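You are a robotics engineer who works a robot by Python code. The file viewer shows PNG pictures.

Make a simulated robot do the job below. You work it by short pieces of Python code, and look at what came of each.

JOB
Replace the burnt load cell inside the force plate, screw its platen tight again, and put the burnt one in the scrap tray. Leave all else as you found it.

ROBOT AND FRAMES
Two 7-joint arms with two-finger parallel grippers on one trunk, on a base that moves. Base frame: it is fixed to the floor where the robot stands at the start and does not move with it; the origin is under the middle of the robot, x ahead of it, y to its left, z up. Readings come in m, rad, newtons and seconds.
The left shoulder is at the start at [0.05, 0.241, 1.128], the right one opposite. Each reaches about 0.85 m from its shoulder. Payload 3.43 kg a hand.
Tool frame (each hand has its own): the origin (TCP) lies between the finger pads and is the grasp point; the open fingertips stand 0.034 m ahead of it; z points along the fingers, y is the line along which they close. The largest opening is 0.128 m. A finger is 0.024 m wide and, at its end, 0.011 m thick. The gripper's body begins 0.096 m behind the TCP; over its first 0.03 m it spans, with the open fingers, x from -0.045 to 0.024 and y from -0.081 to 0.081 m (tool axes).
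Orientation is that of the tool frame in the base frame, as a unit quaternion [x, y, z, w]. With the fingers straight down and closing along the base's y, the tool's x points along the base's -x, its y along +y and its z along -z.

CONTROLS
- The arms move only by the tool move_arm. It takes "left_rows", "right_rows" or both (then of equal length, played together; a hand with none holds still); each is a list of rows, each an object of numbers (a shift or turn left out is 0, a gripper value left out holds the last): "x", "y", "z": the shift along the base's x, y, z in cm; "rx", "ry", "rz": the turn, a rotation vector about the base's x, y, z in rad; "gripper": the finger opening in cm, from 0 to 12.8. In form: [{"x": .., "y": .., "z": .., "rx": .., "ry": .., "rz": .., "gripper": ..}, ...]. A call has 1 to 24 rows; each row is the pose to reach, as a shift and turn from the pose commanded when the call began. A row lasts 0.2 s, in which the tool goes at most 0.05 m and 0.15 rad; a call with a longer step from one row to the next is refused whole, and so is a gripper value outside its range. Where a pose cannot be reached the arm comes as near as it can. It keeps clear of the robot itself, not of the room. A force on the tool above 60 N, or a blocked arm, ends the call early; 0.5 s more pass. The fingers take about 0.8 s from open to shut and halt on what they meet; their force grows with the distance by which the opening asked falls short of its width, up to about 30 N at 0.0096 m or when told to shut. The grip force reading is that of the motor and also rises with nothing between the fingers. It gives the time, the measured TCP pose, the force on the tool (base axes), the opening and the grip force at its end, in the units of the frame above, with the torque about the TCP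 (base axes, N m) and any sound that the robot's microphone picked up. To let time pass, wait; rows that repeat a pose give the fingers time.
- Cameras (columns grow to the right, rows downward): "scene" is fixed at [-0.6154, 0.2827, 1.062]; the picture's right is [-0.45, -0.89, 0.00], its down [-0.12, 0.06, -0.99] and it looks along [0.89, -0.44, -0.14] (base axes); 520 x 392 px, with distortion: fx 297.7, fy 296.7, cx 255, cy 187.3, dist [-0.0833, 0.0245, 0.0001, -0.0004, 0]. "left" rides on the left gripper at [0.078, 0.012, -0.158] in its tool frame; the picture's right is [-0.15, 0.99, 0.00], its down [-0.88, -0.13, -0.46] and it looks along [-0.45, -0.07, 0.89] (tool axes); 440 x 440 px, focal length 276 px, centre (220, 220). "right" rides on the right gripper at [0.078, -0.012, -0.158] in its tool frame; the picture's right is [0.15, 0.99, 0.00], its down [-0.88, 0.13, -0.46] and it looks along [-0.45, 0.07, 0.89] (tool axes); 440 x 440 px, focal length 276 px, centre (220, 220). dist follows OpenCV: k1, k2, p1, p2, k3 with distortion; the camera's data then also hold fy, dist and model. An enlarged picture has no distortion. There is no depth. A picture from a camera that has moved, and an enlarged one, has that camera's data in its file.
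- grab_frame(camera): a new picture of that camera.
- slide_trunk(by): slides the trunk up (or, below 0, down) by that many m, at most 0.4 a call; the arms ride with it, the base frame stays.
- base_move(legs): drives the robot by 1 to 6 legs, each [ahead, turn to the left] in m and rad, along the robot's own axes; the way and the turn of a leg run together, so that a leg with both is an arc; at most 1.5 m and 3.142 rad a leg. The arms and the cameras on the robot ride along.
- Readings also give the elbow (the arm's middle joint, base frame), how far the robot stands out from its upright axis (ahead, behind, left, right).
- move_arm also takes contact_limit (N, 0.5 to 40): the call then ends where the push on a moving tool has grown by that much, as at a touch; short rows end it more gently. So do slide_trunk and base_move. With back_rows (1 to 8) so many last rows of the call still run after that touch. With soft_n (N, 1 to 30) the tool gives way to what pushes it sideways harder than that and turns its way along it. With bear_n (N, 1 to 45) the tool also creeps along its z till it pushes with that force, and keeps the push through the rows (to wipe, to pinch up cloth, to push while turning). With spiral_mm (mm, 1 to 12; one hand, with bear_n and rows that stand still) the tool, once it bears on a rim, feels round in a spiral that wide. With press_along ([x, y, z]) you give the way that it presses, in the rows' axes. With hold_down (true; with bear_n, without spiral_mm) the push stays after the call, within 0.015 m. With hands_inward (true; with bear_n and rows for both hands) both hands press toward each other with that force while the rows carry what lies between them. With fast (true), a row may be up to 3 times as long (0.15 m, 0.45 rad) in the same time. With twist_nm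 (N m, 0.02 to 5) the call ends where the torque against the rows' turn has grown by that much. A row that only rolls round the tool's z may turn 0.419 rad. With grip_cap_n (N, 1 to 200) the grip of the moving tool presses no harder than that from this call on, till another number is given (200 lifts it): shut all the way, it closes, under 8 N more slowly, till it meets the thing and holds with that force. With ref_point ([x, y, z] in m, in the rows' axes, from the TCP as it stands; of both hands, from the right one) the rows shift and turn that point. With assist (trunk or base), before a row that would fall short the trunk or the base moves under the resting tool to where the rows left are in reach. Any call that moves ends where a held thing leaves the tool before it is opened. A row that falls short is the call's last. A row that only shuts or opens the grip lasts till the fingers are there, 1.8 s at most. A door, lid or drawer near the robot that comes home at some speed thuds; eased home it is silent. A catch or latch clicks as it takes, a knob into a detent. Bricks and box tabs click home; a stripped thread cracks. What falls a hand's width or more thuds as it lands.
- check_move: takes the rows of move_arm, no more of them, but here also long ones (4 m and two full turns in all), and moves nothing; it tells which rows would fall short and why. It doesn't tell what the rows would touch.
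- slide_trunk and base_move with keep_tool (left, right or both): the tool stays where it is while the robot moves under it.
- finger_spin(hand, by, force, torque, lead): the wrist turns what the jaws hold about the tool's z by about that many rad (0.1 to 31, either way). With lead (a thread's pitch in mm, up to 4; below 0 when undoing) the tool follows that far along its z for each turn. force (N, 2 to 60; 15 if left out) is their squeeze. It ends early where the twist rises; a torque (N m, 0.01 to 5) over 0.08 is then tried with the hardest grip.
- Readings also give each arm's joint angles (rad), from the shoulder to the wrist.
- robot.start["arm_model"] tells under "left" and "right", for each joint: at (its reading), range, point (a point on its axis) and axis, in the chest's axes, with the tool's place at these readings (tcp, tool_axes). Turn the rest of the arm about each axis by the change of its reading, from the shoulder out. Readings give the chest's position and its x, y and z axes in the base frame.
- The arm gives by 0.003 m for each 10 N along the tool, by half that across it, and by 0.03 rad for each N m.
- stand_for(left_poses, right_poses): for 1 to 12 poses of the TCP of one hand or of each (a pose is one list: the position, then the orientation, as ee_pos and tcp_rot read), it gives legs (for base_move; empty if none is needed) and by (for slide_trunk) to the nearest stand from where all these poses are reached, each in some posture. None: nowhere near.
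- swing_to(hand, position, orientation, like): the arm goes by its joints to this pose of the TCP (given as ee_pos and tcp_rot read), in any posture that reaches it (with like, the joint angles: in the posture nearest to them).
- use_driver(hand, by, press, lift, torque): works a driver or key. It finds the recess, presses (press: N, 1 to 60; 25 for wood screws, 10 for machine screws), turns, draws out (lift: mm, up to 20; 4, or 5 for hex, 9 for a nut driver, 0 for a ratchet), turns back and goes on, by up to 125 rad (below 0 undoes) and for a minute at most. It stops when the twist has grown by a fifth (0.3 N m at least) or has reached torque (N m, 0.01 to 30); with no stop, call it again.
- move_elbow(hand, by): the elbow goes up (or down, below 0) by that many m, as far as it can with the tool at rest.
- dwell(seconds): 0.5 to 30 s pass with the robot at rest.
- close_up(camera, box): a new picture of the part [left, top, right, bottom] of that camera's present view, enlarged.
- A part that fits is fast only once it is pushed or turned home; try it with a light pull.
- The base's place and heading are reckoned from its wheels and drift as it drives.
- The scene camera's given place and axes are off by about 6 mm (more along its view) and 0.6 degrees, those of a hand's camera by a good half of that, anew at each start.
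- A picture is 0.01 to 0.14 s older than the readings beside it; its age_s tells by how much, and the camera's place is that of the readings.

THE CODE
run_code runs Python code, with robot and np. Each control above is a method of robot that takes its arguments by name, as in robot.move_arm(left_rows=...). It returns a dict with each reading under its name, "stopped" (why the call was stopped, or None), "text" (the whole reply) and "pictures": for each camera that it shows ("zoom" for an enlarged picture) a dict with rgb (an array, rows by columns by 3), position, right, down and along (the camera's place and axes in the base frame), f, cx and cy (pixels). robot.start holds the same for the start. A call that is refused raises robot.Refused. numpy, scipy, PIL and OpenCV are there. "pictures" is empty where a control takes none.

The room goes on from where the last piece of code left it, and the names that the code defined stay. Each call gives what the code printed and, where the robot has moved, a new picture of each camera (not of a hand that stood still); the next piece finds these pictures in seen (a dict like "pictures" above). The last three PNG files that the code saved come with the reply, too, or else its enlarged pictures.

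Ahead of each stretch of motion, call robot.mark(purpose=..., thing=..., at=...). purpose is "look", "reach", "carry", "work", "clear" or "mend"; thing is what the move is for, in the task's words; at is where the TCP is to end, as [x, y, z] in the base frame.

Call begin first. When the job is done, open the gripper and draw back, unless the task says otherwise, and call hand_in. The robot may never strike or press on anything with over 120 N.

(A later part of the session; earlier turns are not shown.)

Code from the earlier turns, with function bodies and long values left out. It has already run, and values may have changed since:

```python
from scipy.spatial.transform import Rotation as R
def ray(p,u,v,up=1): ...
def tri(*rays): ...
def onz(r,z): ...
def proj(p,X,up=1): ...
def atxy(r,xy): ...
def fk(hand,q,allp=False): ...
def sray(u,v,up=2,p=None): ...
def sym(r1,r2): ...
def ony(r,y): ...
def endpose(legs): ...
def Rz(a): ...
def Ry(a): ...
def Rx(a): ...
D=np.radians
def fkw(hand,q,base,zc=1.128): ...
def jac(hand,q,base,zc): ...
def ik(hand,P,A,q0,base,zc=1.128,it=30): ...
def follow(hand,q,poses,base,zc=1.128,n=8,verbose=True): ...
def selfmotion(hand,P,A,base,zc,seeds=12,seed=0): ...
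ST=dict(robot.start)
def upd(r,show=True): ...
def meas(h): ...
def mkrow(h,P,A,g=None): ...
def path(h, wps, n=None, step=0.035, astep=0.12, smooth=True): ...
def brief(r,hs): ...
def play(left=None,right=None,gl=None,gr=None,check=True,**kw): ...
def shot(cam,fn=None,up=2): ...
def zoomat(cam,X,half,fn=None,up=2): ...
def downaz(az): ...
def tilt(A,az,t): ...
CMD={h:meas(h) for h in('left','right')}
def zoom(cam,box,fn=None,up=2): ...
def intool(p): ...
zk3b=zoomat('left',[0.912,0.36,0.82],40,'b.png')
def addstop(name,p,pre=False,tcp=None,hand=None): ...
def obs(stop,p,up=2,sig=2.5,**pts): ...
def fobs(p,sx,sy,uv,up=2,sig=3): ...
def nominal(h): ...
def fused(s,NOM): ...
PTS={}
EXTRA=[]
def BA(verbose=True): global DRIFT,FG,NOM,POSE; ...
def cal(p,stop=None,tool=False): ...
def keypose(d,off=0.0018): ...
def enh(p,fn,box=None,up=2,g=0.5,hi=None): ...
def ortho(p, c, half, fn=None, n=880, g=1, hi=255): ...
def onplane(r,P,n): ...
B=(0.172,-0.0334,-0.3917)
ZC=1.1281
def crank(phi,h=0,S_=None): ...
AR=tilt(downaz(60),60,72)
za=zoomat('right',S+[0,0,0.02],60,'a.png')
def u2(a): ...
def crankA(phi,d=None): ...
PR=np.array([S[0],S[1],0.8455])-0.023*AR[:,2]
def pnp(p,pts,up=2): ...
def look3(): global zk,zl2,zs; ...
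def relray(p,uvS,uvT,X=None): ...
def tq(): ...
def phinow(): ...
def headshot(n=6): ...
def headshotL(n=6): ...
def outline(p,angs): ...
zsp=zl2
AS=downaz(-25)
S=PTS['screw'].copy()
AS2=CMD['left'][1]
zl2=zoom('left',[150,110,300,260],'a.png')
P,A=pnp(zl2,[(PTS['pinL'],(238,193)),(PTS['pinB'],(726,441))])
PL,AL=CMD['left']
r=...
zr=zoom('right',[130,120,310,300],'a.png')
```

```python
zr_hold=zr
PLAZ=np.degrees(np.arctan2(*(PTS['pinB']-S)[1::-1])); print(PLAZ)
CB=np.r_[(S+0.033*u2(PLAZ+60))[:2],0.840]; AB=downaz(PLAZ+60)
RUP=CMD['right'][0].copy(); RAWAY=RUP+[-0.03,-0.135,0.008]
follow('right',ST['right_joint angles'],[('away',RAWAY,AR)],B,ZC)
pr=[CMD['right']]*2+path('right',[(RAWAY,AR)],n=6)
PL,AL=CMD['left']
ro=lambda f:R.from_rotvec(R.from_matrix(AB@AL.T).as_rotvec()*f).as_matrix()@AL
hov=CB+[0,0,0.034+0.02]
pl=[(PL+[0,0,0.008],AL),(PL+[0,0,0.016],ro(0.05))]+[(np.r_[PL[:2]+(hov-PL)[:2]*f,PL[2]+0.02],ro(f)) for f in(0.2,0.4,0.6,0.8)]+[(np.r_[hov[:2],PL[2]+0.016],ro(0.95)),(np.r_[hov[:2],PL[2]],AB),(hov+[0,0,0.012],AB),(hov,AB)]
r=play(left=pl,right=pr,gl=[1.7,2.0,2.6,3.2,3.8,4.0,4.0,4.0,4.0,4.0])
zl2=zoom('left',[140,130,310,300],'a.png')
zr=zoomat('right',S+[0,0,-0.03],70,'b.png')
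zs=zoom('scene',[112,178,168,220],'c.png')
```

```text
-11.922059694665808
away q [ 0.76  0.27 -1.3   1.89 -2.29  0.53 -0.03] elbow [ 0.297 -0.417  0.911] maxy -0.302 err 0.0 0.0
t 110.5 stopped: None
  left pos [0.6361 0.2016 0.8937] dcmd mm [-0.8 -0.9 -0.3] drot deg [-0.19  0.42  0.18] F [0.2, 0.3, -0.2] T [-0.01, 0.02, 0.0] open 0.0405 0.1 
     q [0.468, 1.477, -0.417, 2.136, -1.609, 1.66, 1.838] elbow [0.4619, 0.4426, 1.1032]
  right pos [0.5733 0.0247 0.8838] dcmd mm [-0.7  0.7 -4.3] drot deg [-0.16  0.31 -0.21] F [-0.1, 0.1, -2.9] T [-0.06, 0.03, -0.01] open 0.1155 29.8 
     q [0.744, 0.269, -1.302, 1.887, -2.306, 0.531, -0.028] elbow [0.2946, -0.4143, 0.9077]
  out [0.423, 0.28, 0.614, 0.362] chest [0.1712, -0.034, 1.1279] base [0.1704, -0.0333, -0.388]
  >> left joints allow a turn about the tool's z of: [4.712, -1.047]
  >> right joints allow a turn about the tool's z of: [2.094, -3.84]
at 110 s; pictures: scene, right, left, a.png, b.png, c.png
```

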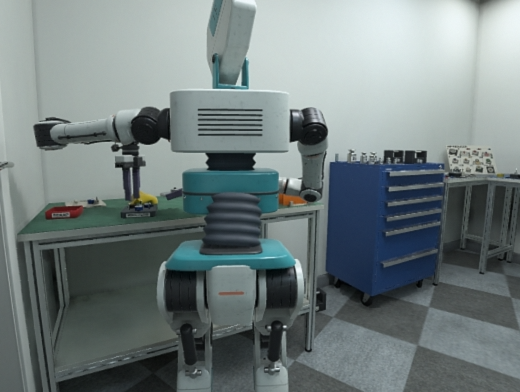

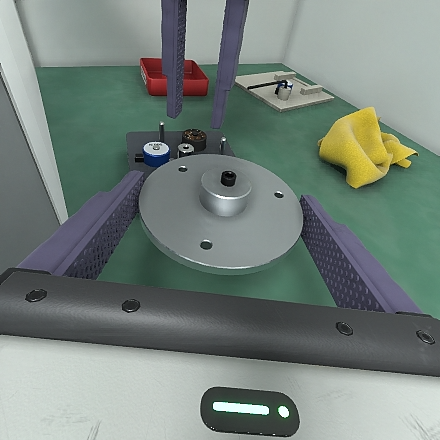

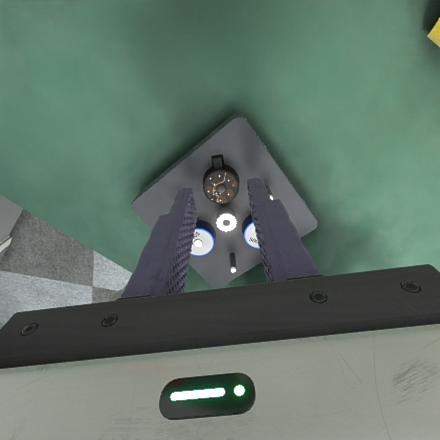

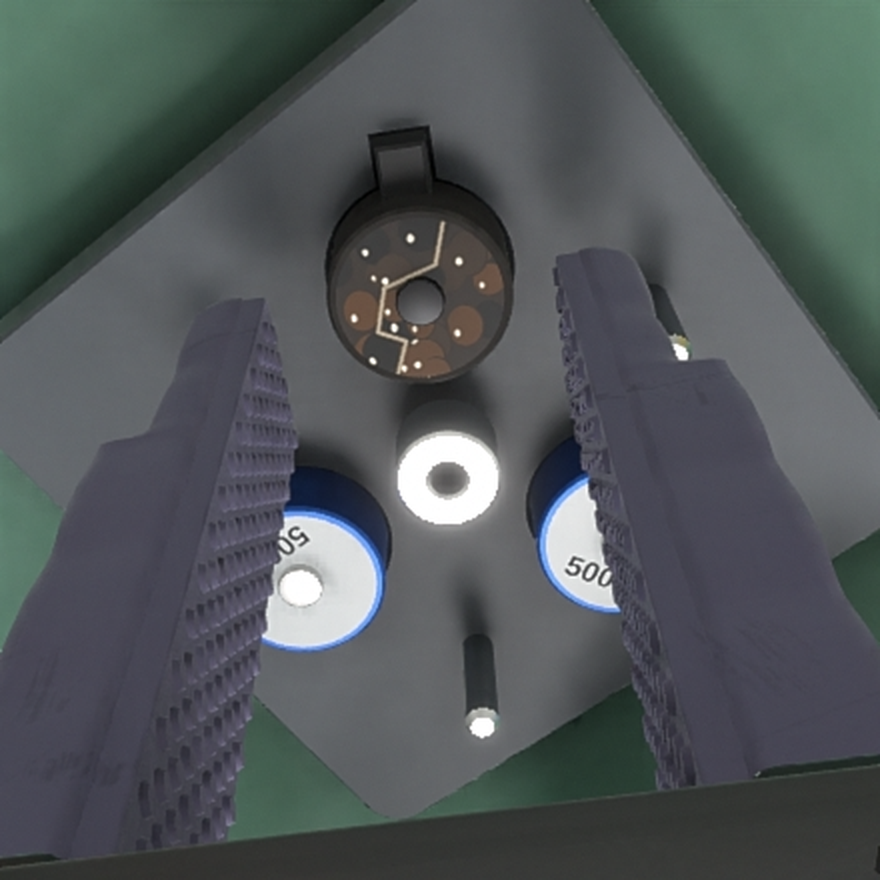

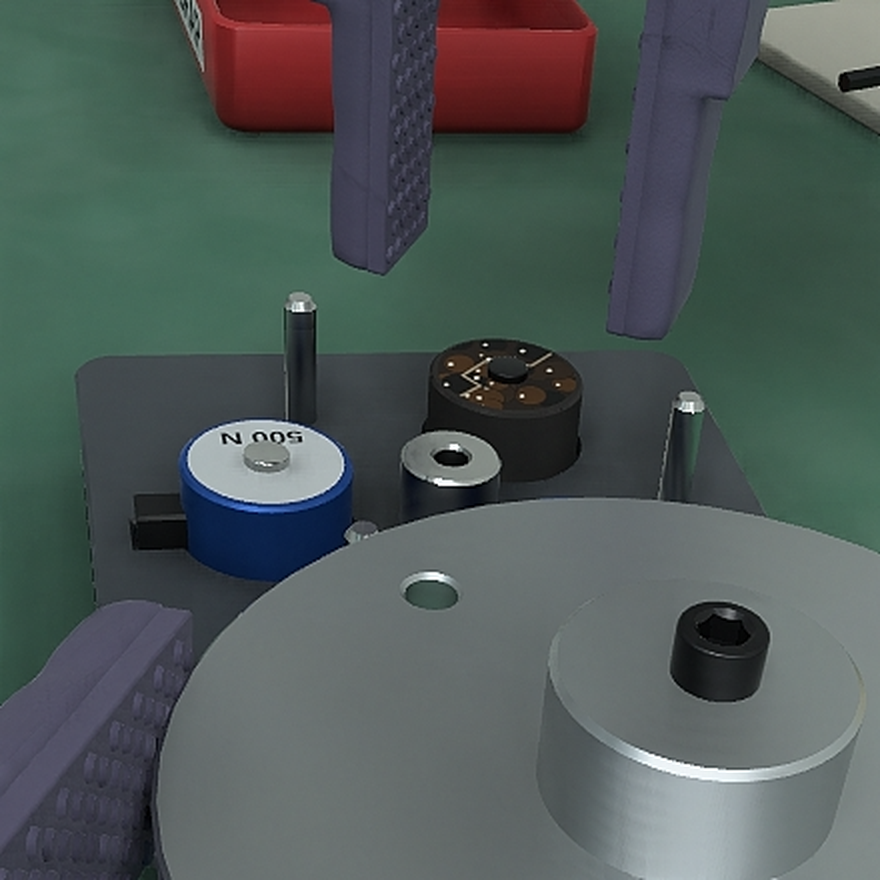

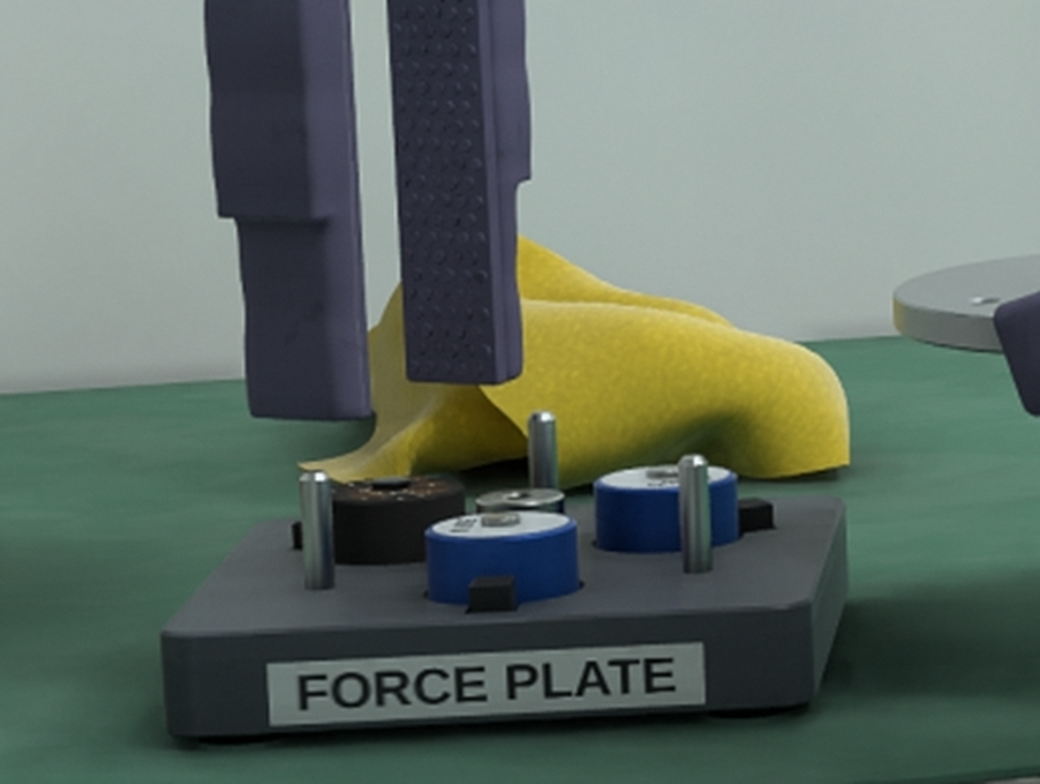

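```python
addstop('lb',zl2); obs('lb',zl2,burnt=(421,303),post=(448,479),cellF=(299,588),pinR=(483,726))
addstop('rb',zr); obs('rb',zr,burnt=(508,367),post=(452,456),cellF=(267,452),pinR=(362,527),pinL=(300,297),pinB=(689,397))
EXTRA.append(lambda p:list((p['post']-p['screw'])[:2]/0.0001)+[(p['burnt'][2]-p['cellF'][2])/0.0001])
BA(False); S=PTS['screw'].copy()
for n in('screw','burnt','post','cellF','pinL','pinR','pinB'): v=PTS[n]-S; print(n,PTS[n],np.hypot(*v[:2]).round(4),np.degrees(np.arctan2(v[1],v[0])).round(1))
print((POSE['lb'][0]-CMD['left'][0])*1e3)
zb_=zl2
CMD['left']=(POSE['lb'][0],AB); CB=PTS['burnt'].copy()
PB=np.r_[CB[:2],0.8285+0.034]
robot.mark(purpose='reach',thing='burnt load cell',at=[float(v) for v in PB])
r=play(left=[(PB+[0,0,h],AB) for h in(0.025,0.014,0.004,0)])
zl2=zoom('left',[160,140,290,270],'a.png')
assert np.linalg.norm(ST['left_force'])<2.5
r=play(left=[(PB,AB)],gl=0)
zl3=zoom('left',[160,140,290,270],'b.png')
robot.mark(purpose='carry',thing='burnt load cell to the scrap tray',at=[0.70,0.45,0.85])
r=play(left=[(PB+[0,0,h],AB) for h in(0.002,0.005,0.009,0.014)],contact_limit=10)
zr=zoom('right',zr['box'],'c.png')
```

```text
screw [0.6147 0.178  0.8704] 0.0 0.0
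burnt [0.6366 0.2023 0.8406] 0.0327 47.9
post [0.6147 0.178  0.8388] 0.0 -0.4
cellF [0.5825 0.1848 0.8406] 0.033 168.1
pinL [0.6011 0.2197 0.85  ] 0.0438 108.1
pinR [0.5854 0.1454 0.85  ] 0.0438 -132.0
pinB [0.6575 0.1689 0.85  ] 0.0438 -11.9
[-0.5403 -0.4919 -0.6933]
t 111.6 stopped: None
  left pos [0.6366 0.2026 0.8622] dcmd mm [-0.   0.3 -0.3] drot deg [-0.14  0.31  0.18] F [-0.5, -0.8, 0.6] T [0.04, 0.0, 0.02] open 0.0405 0.0 
     q [0.408, 1.471, -0.461, 2.128, -1.672, 1.576, 1.833] elbow [0.4579, 0.4424, 1.0973]
  out [0.423, 0.28, 0.614, 0.362] chest [0.1712, -0.034, 1.1279] base [0.1704, -0.0333, -0.388]
  >> left joints allow a turn about the tool's z of: [4.712, -1.047]
t 112.5 stopped: None
  left pos [0.6365 0.2019 0.8636] dcmd mm [-0.1 -0.4  1.1] drot deg [-0.14  0.31  0.18] F [-0.2, 0.0, 0.4] T [0.01, 0.04, -0.01] open 0.0291 30.1 
     q [0.408, 1.473, -0.461, 2.128, -1.669, 1.576, 1.833] elbow [0.4579, 0.4424, 1.0973]
  out [0.423, 0.28, 0.614, 0.362] chest [0.1711, -0.0339, 1.1279] base [0.1704, -0.0333, -0.388]
  >> left_mean force: [-0.68, 0.61, 0.21]
  >> right_mean force: [0.41, -0.21, -2.95]
  >> left joints allow a turn about the tool's z of: [4.712, -1.047]
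t 113.8 stopped: None
  left pos [0.6386 0.2034 0.8777] dcmd mm [2.  1.1 1.2] drot deg [-0.2   0.16  0.18] F [0.6, 0.4, -1.2] T [0.0, 0.04, -0.02] open 0.0291 29.8 
     q [0.435, 1.48, -0.44, 2.126, -1.639, 1.611, 1.827] elbow [0.4565, 0.4424, 1.1034]
  out [0.423, 0.28, 0.614, 0.362] chest [0.1712, -0.0339, 1.1279] base [0.1704, -0.0333, -0.388]
  >> left joints allow a turn about the tool's z of: [4.712, -1.047]
at 114 s; pictures: scene, left, a.png, b.png, c.png
```

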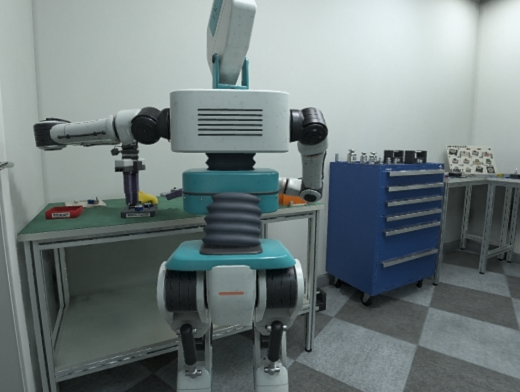

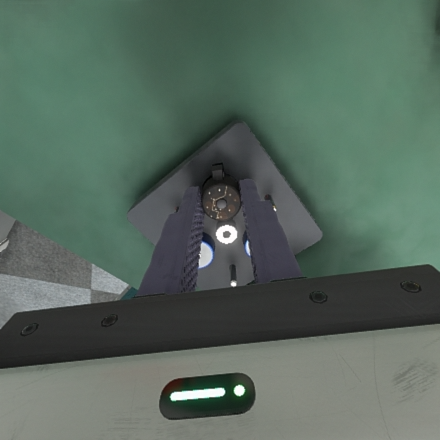

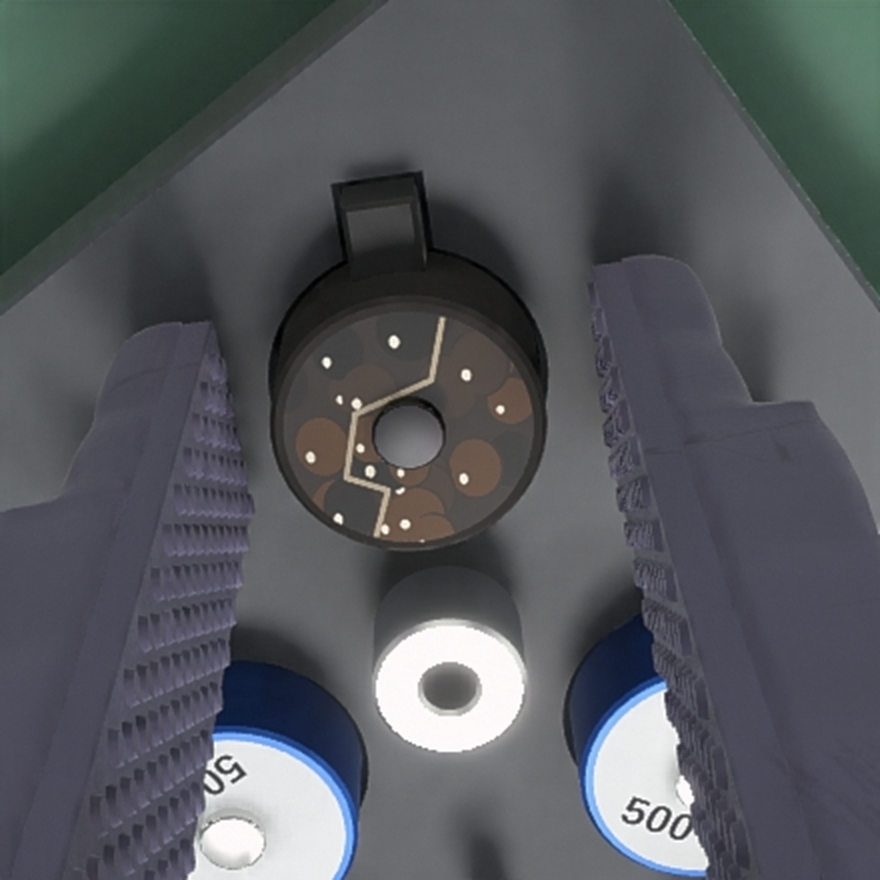

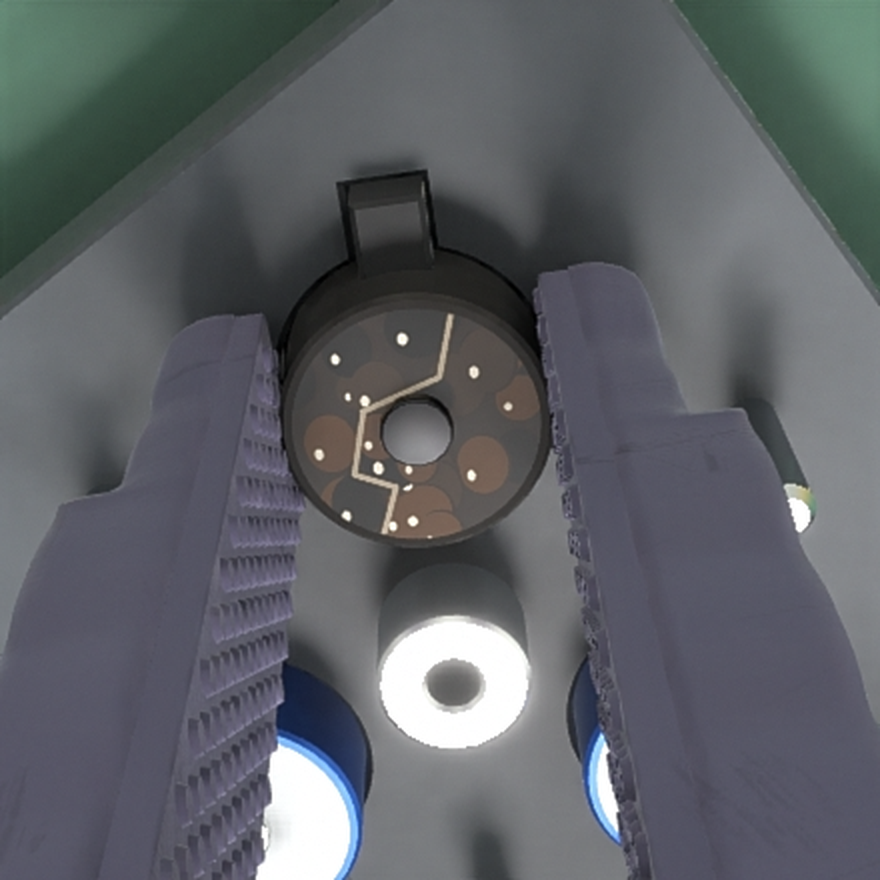

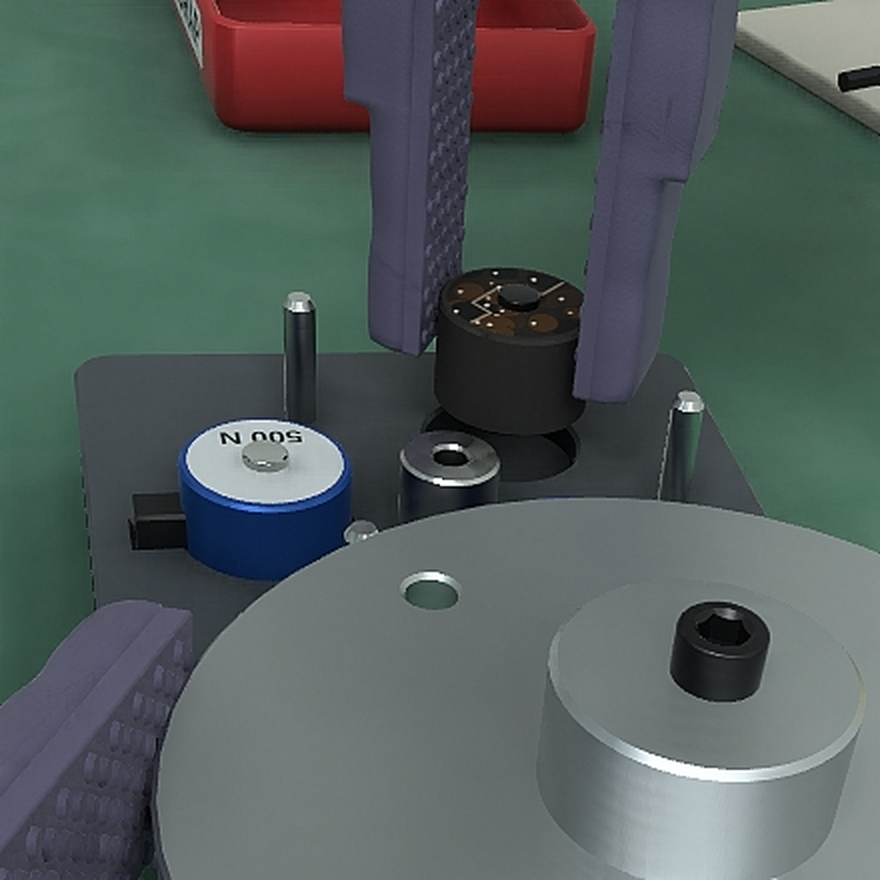

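```python
c=cal(za,'rh')
bl=onz(ray(c,250,322,2),0.7997); zrim=atxy(ray(c,265,198,2),bl[:2])[2]; print(bl,zrim)
cs=[onz(ray(c,*uv,2),zrim) for uv in((40,198),(492,199),(352,39))]; print(cs)
TC=(cs[0]+cs[2])/2; print(TC)
PT=np.r_[TC[0],TC[1]-0.012,0.803+0.043]; AT=downaz(35)
wp=[(PB+[0.003,0.006,0.045],AB),(PT+[-0.005,-0.02,0.058],AT),(PT+[0,0,0.035],AT),(PT+[0,0,0.006],AT)]
q=follow('left',ST['left_joint angles'],[('w',*w) for w in wp],B,ZC)
assert abs(TC[0]-0.70)<0.02 and abs(TC[1]-0.455)<0.02
robot.mark(purpose='carry',thing='burnt load cell to the scrap tray',at=[float(v) for v in PT])
r=play(left=path('left',wp))
zl2=zoom('left',[100,80,340,320],'a.png')
zr=zoomat('right',TC,50,'b.png')
zpk=zoomat('right',CB+[0,0,-0.012],37); enh(zpk,'c.png',hi=150,g=0.7);
```

```text
[0.6955 0.4024 0.7997] 0.8287818132070035
[array([0.6443, 0.4085, 0.8288]), array([0.7527, 0.3944, 0.8288]), array([0.7682, 0.5002, 0.8288])]
[0.7063 0.4544 0.8288]
w q [ 0.49  1.5  -0.4   2.13 -1.58  1.68  1.82] elbow [0.456 0.444 1.11 ] maxy 0.444 err 0.0 0.0
w q [ 0.45  1.85 -0.7   1.54 -1.31  1.35  0.79] elbow [0.409 0.456 1.2  ] maxy 0.456 err 0.0 0.0
w q [ 0.44  1.81 -0.74  1.46 -1.32  1.31  0.73] elbow [0.415 0.456 1.189] maxy 0.456 err 0.0 0.0
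w q [ 0.42  1.78 -0.79  1.46 -1.33  1.25  0.73] elbow [0.42  0.456 1.179] maxy 0.456 err 0.0 0.0
t 116.3 stopped: None
  left pos [0.7068 0.4428 0.8512] dcmd mm [ 0.5  0.4 -0.8] drot deg [0.11 0.03 0.02] F [-0.1, 0.1, -0.7] T [-0.01, 0.0, 0.03] open 0.0291 30.2 
     q [0.466, 1.763, -0.812, 1.449, -1.351, 1.264, 0.73] elbow [0.4184, 0.4557, 1.1735]
  out [0.423, 0.28, 0.727, 0.362] chest [0.1712, -0.0329, 1.1298] base [0.1704, -0.0333, -0.388]
  >> left joints allow a turn about the tool's z of: [3.665, -2.269]
at 116 s; pictures: scene, left, a.png, b.png, c.png
```

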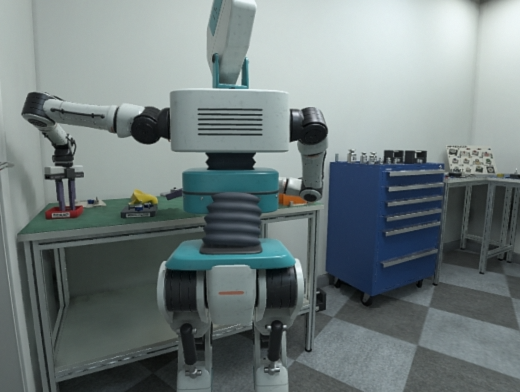

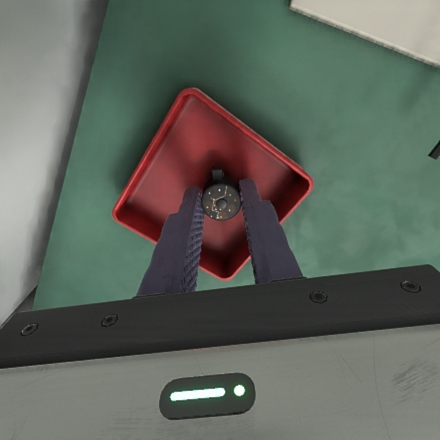

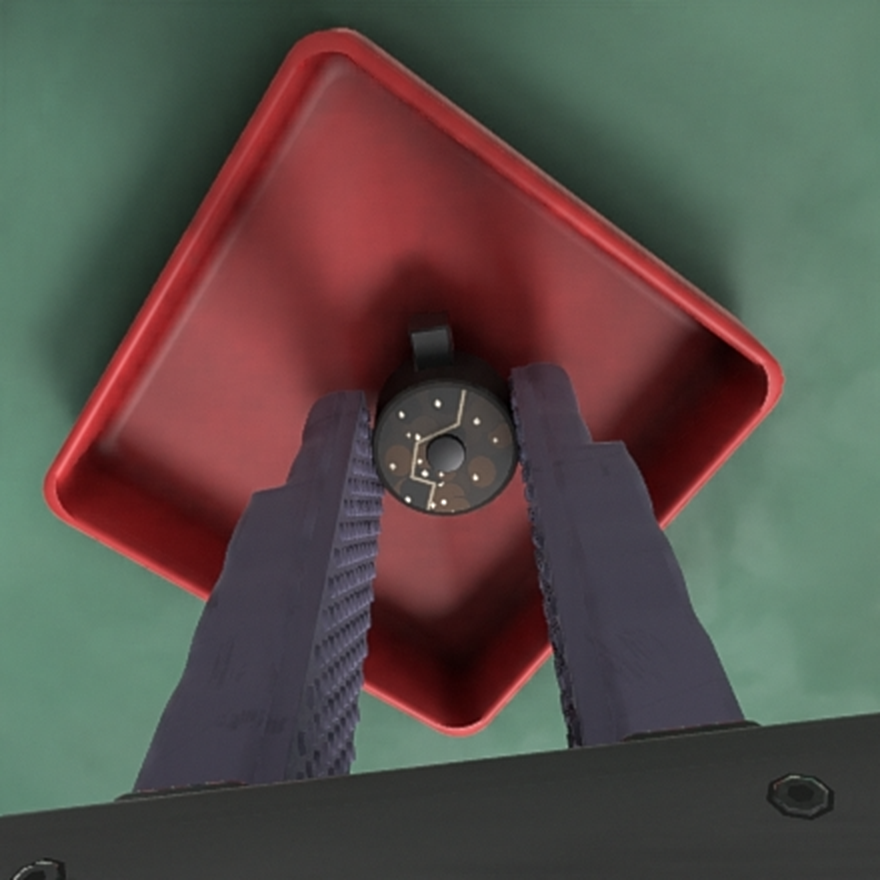

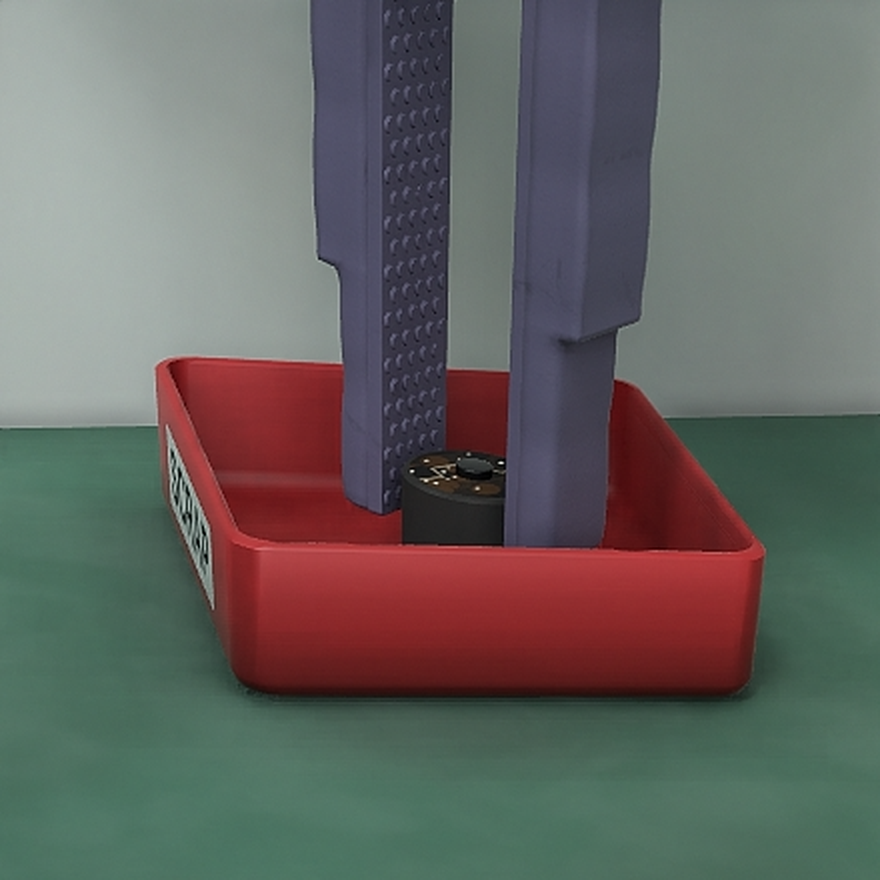

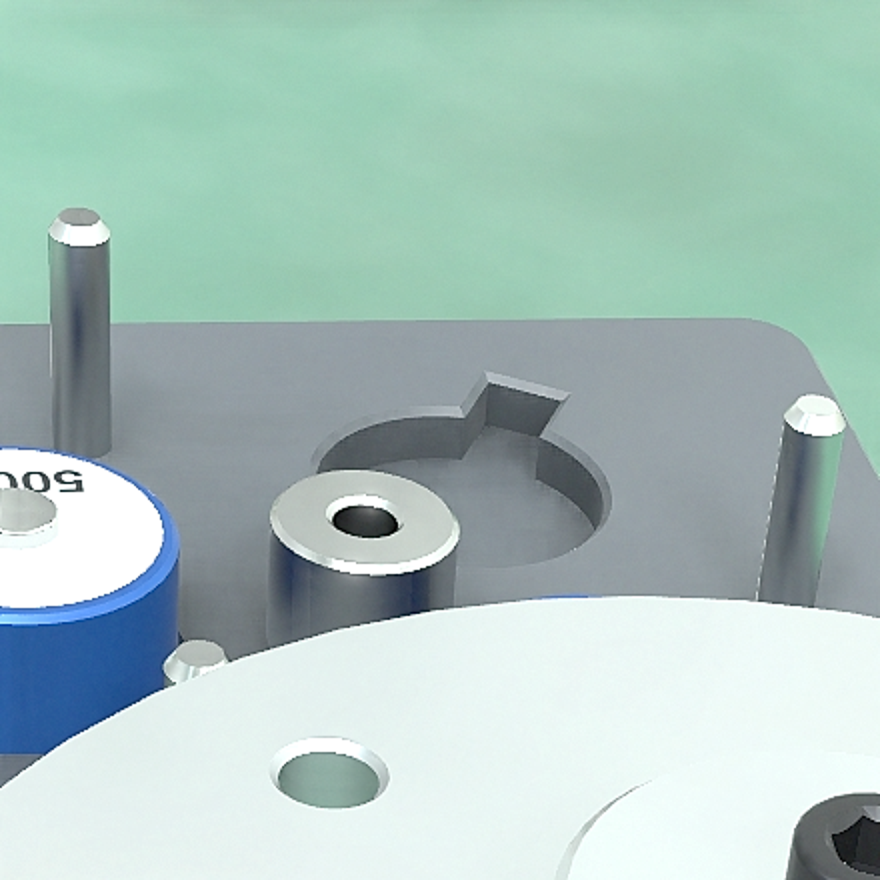

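```python
r=play(left=[(PT+[0,0,h],AT) for h in(0.004,0.002,0.001,0,-0.001,-0.002,-0.003)],contact_limit=2.5)
robot.mark(purpose='clear',thing='burnt load cell',at=[float(v) for v in PT+[0,0,0.05]])
r=play(left=[CMD['left']],gl=4.0)
c=cal(zsp,'ls'); c2=cal(zk3b,'k3')
tA=tri(ray(c,215,485,2),ray(c2,780,607,2)); tB=tri(ray(c,283,468,2),ray(c2,773,484,2)); print(tA,tB)
SP=PTS['button'].copy(); v=(tA[0]+tB[0])/2-SP; TABAZ=np.degrees(np.arctan2(v[1],v[0]))%360; print(TABAZ,np.hypot(*v[:2]))
ASP=tilt(downaz(35),35,13); PSP=np.r_[SP[:2],0.8185]+0.001*u2(35)-0.034*ASP[:,2]
wp=[(PT+[0.002,0,0.045],AT),(PSP+[-0.02,0.005,0.05],ASP),(PSP+[0,0,0.018],ASP)]
q=follow('left',ST['left_joint angles'],[('w',*w) for w in wp]+[('g',PSP,ASP)],B,ZC)
robot.mark(purpose='reach',thing='spare load cell',at=[float(v) for v in PSP])
r=play(left=path('left',wp))
zl2=zoom('left',[160,130,300,270],'a.png')
zr=zoomat('right',SP,40,'b.png')
```

```text
t 117.8 stopped: stopped in row 5 (left hand): the force on the tool changed by as much as was asked; the commanded pose now lies on the row's line, as far along as the tool got
  left pos [0.7078 0.4428 0.8477] dcmd mm [1.5 0.4 4.7] drot deg [0.07 0.14 0.02] F [-0.5, 0.5, 0.1] T [0.02, -0.01, 0.01] open 0.0291 29.9 
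     q [0.463, 1.754, -0.815, 1.443, -1.354, 1.255, 0.728] elbow [0.4199, 0.4555, 1.1718]
  out [0.423, 0.28, 0.727, 0.362] chest [0.1711, -0.033, 1.1298] base [0.1704, -0.0333, -0.388]
  >> left joints allow a turn about the tool's z of: [3.665, -2.269]
  >> stopped in row 5 (left hand): the force on the tool changed by as much as was asked; the commanded pose now lies on the row's line, as far along as the tool got
t 118.3 stopped: None
  left pos [0.708  0.4427 0.8476] dcmd mm [ 0.2 -0.1 -0.1] drot deg [0. 0. 0.] F [0.3, 0.2, -0.3] T [-0.01, -0.06, 0.04] open 0.04 0.0 
     q [0.463, 1.754, -0.815, 1.443, -1.354, 1.257, 0.728] elbow [0.4199, 0.4555, 1.1718]
  out [0.423, 0.28, 0.727, 0.362] chest [0.1712, -0.033, 1.1298] base [0.1704, -0.0333, -0.388]
  >> left_mean force: [-0.12, 0.0, 0.14]
  >> right_mean force: [-0.29, -0.35, -3.15]
  >> left joints allow a turn about the tool's z of: [3.665, -2.269]
(array([0.8907, 0.3663, 0.8181]), [0.0001, 0.0001]) (array([0.8923, 0.3589, 0.8179]), [0.0002, 0.0002])
193.23023419550896 0.022341625984098275
w q [ 0.49  1.8  -0.74  1.46 -1.34  1.36  0.73] elbow [0.414 0.458 1.185] maxy 0.458 err 0.0 0.0
w q [ 1.05  1.03 -0.55  0.96 -2.28  1.68  0.69] elbow [0.553 0.351 1.059] maxy 0.456 err 0.0001 0.0
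w q [ 1.09  0.94 -0.58  0.79 -2.33  1.58  0.64] elbow [0.567 0.329 1.054] maxy 0.349 err 0.0001 0.0001
g q [ 1.06  0.94 -0.58  0.78 -2.32  1.54  0.64] elbow [0.566 0.328 1.048] maxy 0.329 err 0.0 0.0
t 120.5 stopped: None
  left pos [0.9069 0.3627 0.8693] dcmd mm [-0.9 -1.2 -0.3] drot deg [-0.33  0.26 -0.  ] F [-0.6, -0.7, 0.1] T [0.02, 0.02, 0.0] open 0.04 0.2 
     q [1.107, 0.942, -0.614, 0.773, -2.306, 1.571, 0.637] elbow [0.5654, 0.3266, 1.0585]
  out [0.585, 0.28, 0.696, 0.362] chest [0.1712, -0.0329, 1.1298] base [0.1704, -0.0333, -0.388]
  >> left joints allow a turn about the tool's z of: [3.665, -2.443]
at 121 s; pictures: scene, left, a.png, b.png
```

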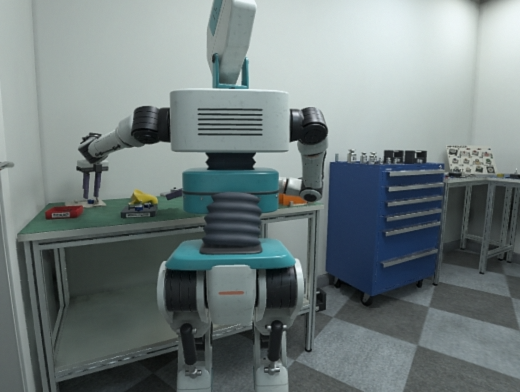

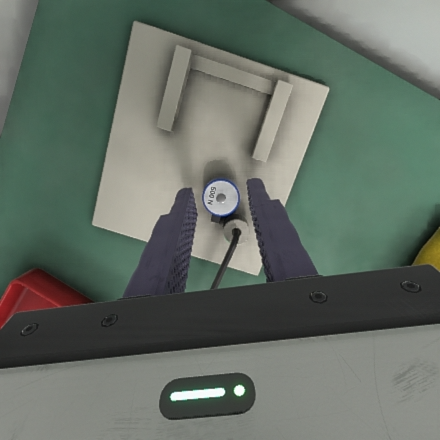

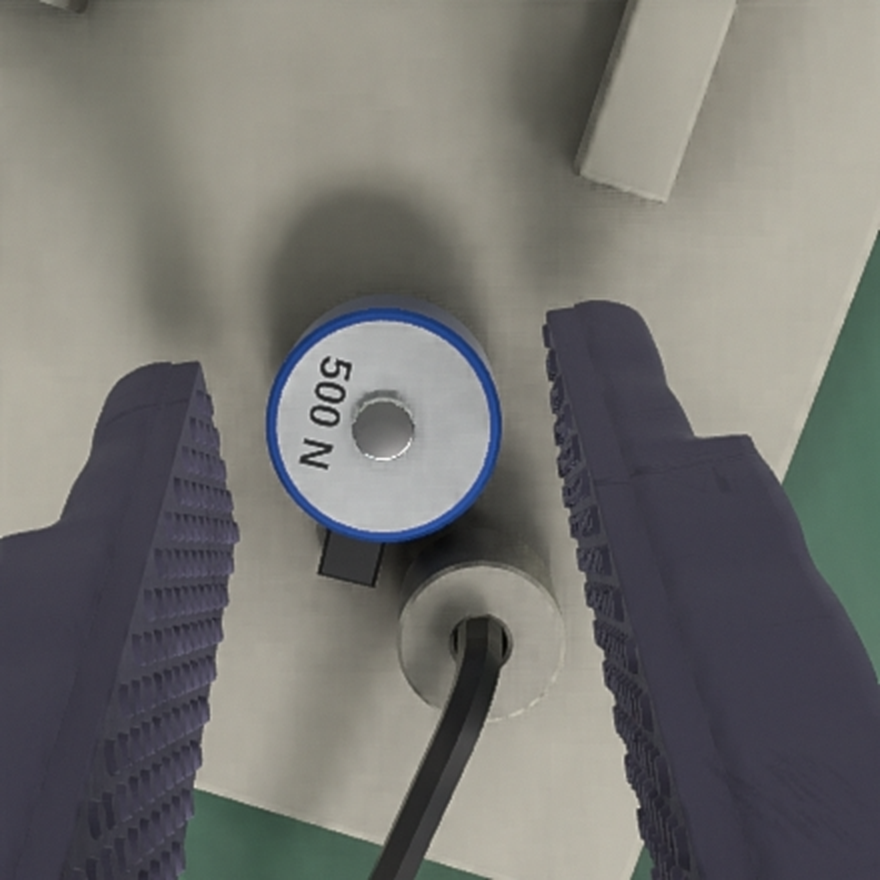

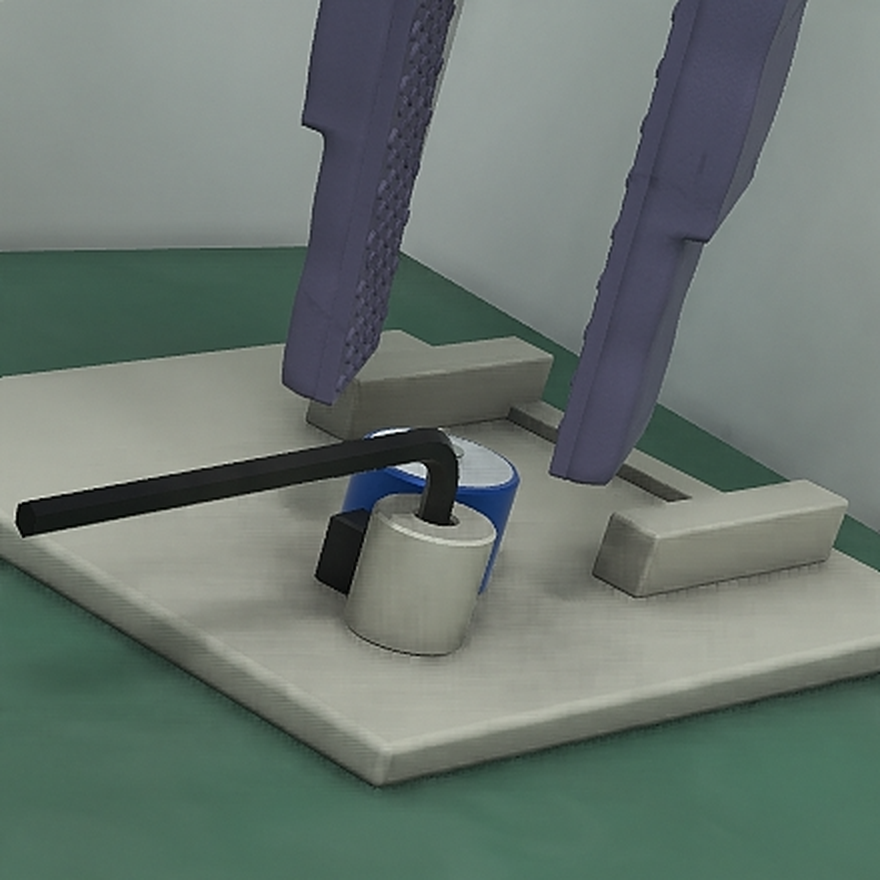

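```python
addstop('lc',zl2); obs('lc',zl2,button=(383,430),stand=(481,641),rRf1=(666,201),rRf2=(581,176),tabA=(318,574),tabB=(376,587))
obs('ls',zsp,tabA=(215,485),tabB=(283,468)); obs('k3',zk3b,tabA=(780,607),tabB=(773,484))
BA(False); S=PTS['screw'].copy(); SP=PTS['button'].copy(); STAND=PTS['stand'].copy(); CB=PTS['burnt'].copy()
v=(PTS['tabA']+PTS['tabB'])/2-SP; TABAZ=np.degrees(np.arctan2(v[1],v[0]))%360; print(SP,TABAZ,(POSE['lc'][0]-CMD['left'][0])*1e3,np.degrees(R.from_matrix(POSE['lc'][1]@ASP.T).as_rotvec()))
zlc=zl2; zrc=zr
CMD['left']=POSE['lc']
PSP=np.r_[SP[:2],0.8183]+0.001*u2(35)-0.034*ASP[:,2]
r=play(left=[(PSP+[0,0,h],ASP) for h in(0.012,0.004,0)])
zl2=zoom('left',[160,130,300,270],'a.png')
assert np.linalg.norm(ST['left_force'])<2.5
r=play(left=[CMD['left']],gl=0)
zl3=zoom('left',[160,130,300,270],'b.png')
robot.mark(purpose='carry',thing='spare load cell into the pocket',at=[float(v) for v in CB+[0,0,0.024]])
r=play(left=[(PSP+[0,0,h]+s*u2(50),ASP) for h,s in((0.006,0.001),(0.02,0.003),(0.045,0.0))])
zl4=zoom('left',[160,130,300,270],'c.png')
```

```text
[0.9128 0.3675 0.8294] 193.55642822940226 [ 0.154  -0.487  -0.8596] [-0.3178  0.2479  0.0555]
t 121.6 stopped: None
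  left pos [0.9069 0.3641 0.8522] dcmd mm [-0.5  0.4  0.8] drot deg [ 0.12 -0.45  0.14] F [0.5, 0.4, 0.1] T [0.02, 0.04, -0.02] open 0.04 0.0 
     q [1.051, 0.953, -0.609, 0.801, -2.29, 1.531, 0.658] elbow [0.5602, 0.3341, 1.0491]
  out [0.583, 0.28, 0.694, 0.362] chest [0.1712, -0.033, 1.1298] base [0.1704, -0.0333, -0.388]
  >> left joints allow a turn about the tool's z of: [3.665, -2.443]
t 122.3 stopped: None
  left pos [0.907  0.3642 0.8519] dcmd mm [-0.4  0.5  0.5] drot deg [ 0.12 -0.45  0.14] F [0.0, 0.0, 0.7] T [0.0, -0.04, 0.01] open 0.029 29.8 
     q [1.051, 0.953, -0.609, 0.801, -2.29, 1.529, 0.658] elbow [0.5602, 0.3341, 1.0491]
  out [0.583, 0.28, 0.694, 0.362] chest [0.1712, -0.033, 1.1298] base [0.1704, -0.0333, -0.388]
  >> left_mean force: [0.05, -0.06, -0.04]
  >> right_mean force: [-0.1, 0.05, -2.46]
  >> left joints allow a turn about the tool's z of: [3.665, -2.443]
t 123.4 stopped: None
  left pos [0.907  0.3637 0.8973] dcmd mm [-0.4  0.   0.9] drot deg [ 0.09 -0.34  0.14] F [0.1, -0.3, -1.2] T [0.02, 0.01, -0.02] open 0.029 30.0 
     q [1.141, 0.969, -0.621, 0.822, -2.3, 1.621, 0.649] elbow [0.5686, 0.3343, 1.0659]
  out [0.583, 0.28, 0.694, 0.362] chest [0.1714, -0.0329, 1.1298] base [0.1704, -0.0333, -0.388]
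  >> left joints allow a turn about the tool's z of: [3.665, -2.443]
at 123 s; pictures: scene, left, a.png, b.png, c.png
```

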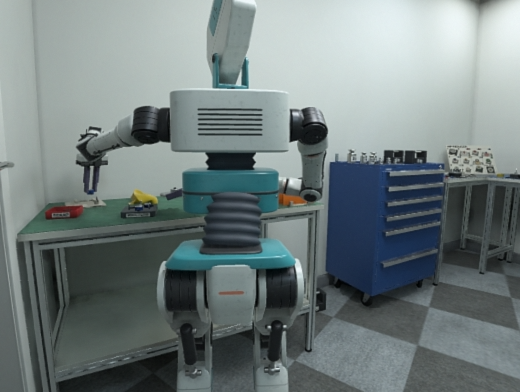

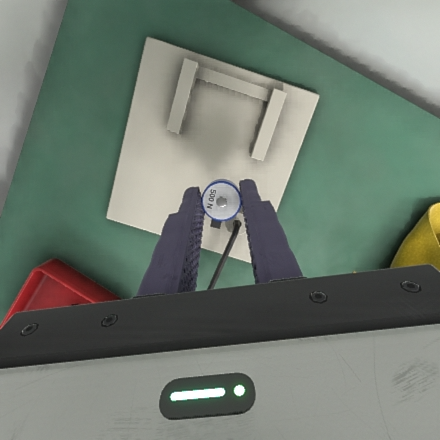

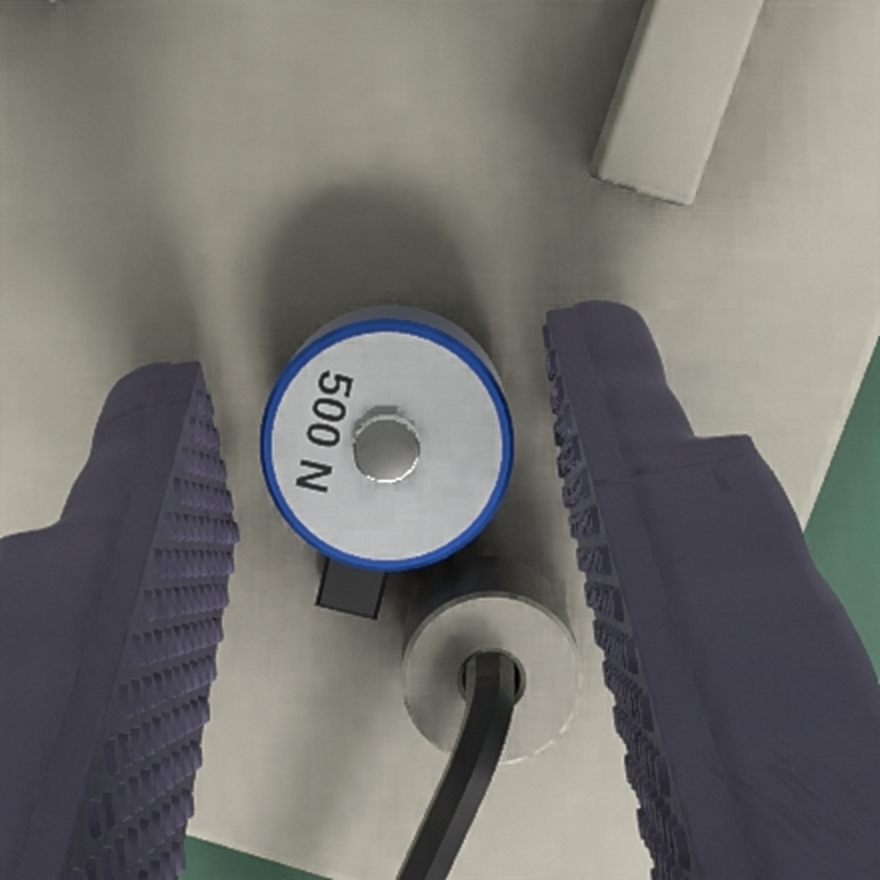

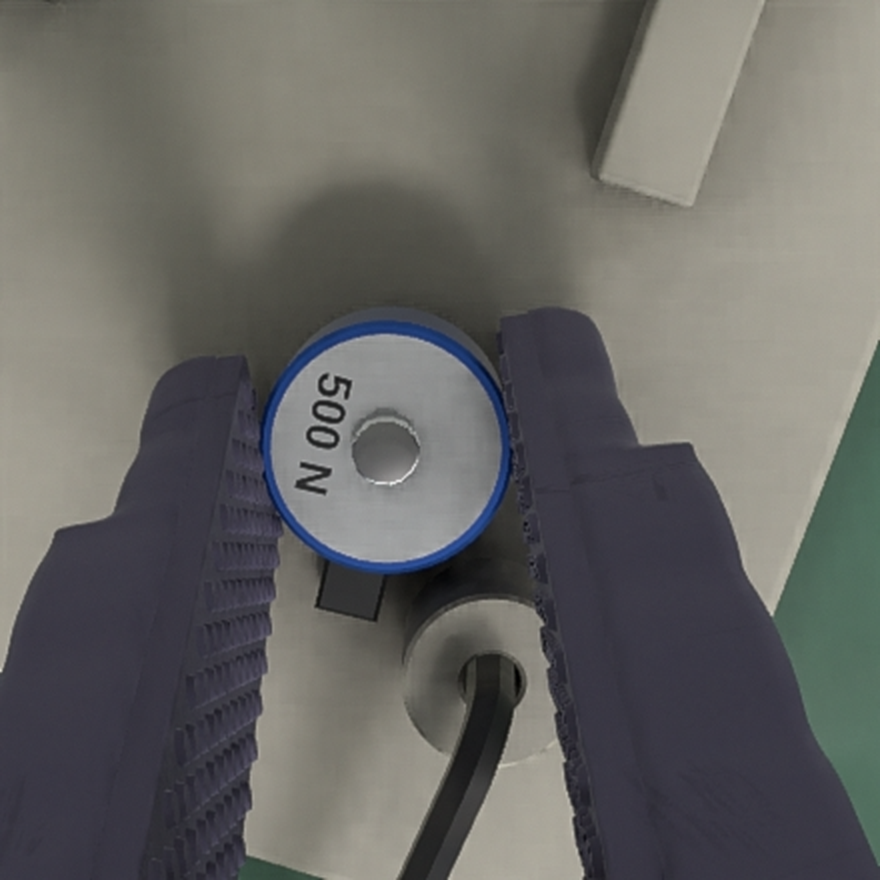

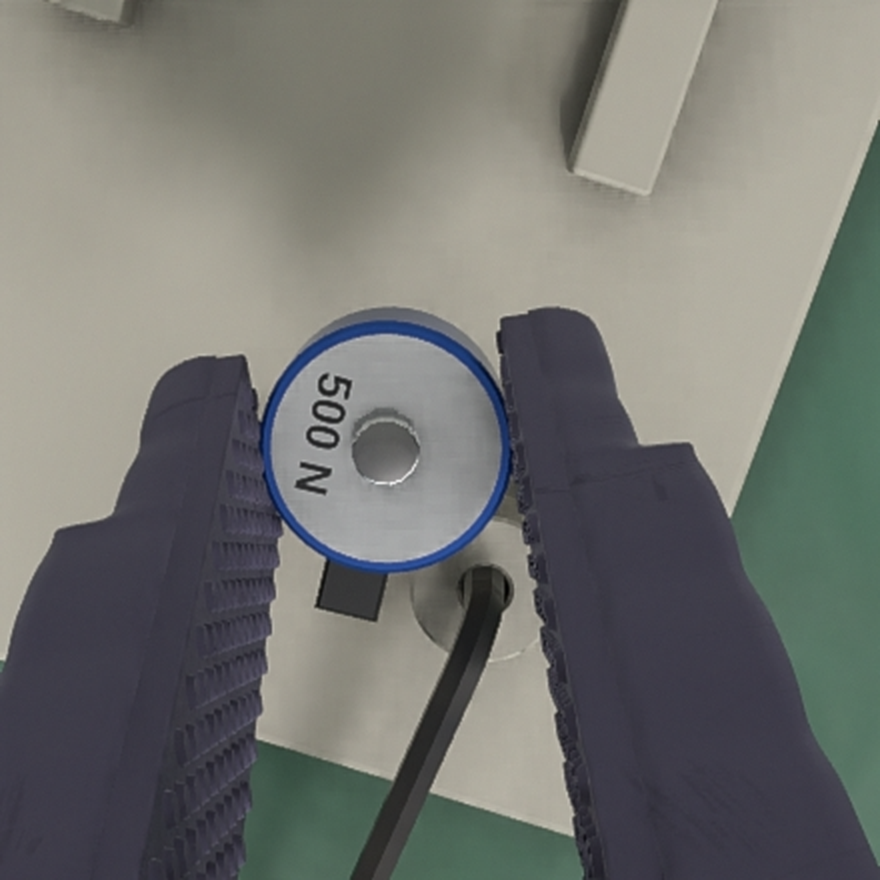

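```python
P,A=pnp(zl3,[(SP,(386,451)),(PTS['tabA'],(316,606)),(PTS['tabB'],(377,621)),(PTS['rRf1'],(692,207)),(STAND,(492,682))])
BT=A.T@(SP-P); print(BT,np.degrees(R.from_matrix(A@ASP.T).as_rotvec()))
PLAZ=np.degrees(np.arctan2(*(PTS['pinB']-S)[1::-1]))
PC=np.r_[(S+0.0329*u2(PLAZ+60))[:2],PTS['cellF'][2]]
A0=R.from_matrix([A,A,ASP]).mean().as_matrix(); dang=PLAZ+60-TABAZ
AP=Rz(D(dang))@A0
def cellpose(h,A=None): A=AP if A is None else A; return PC+[0,0,h]-A@BT,A
wp=[(CMD['left'][0]+[-0.04,-0.02,0.018],Rz(D(dang*0.14))@A0),(cellpose(0.05)[0]+[0.008,0.008,0],Rz(D(dang*0.94))@A0),cellpose(0.025),cellpose(0.009)]
q=follow('left',ST['left_joint angles'],[('w',*w) for w in wp],B,ZC)
r=play(left=path('left',wp,n=23))
zl2=zoom('left',[150,130,300,280],'a.png')
zr=zoom('right',zpk['box']); enh(zr,'b.png',hi=150,g=0.7)
zs=zoom('scene',[116,190,156,220],'c.png')
```

```text
[0.0016 0.0002 0.0231] [ 0.0591 -0.4187  0.1357]
w q [ 0.96  1.14 -0.55  1.18 -2.09  1.67  0.47] elbow [0.53  0.38  1.062] maxy 0.38 err 0.0 0.0
w q [ 0.49  1.73 -0.54  2.   -1.26  1.35 -1.07] elbow [0.424 0.456 1.171] maxy 0.456 err 0.0001 0.0001
w q [ 0.46  1.68 -0.56  2.02 -1.31  1.35 -1.18] elbow [0.433 0.454 1.156] maxy 0.456 err 0.0 0.0
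w q [ 0.44  1.67 -0.59  2.01 -1.34  1.31 -1.19] elbow [0.435 0.454 1.152] maxy 0.454 err 0.0 0.0
t 128.5 stopped: None
  left pos [0.6374 0.2109 0.8728] dcmd mm [-1.9  2.1  1. ] drot deg [-0.19  0.21 -0.31] F [0.7, -0.2, -1.1] T [-0.02, -0.03, 0.04] open 0.029 29.6 
     q [0.494, 1.67, -0.644, 2.011, -1.33, 1.311, -1.203] elbow [0.4301, 0.452, 1.1522]
  out [0.423, 0.28, 0.611, 0.362] chest [0.1712, -0.033, 1.1298] base [0.1704, -0.0333, -0.388]
  >> left joints allow a turn about the tool's z of: [1.745, -4.189]
at 128 s; pictures: scene, left, a.png, b.png, c.png
```

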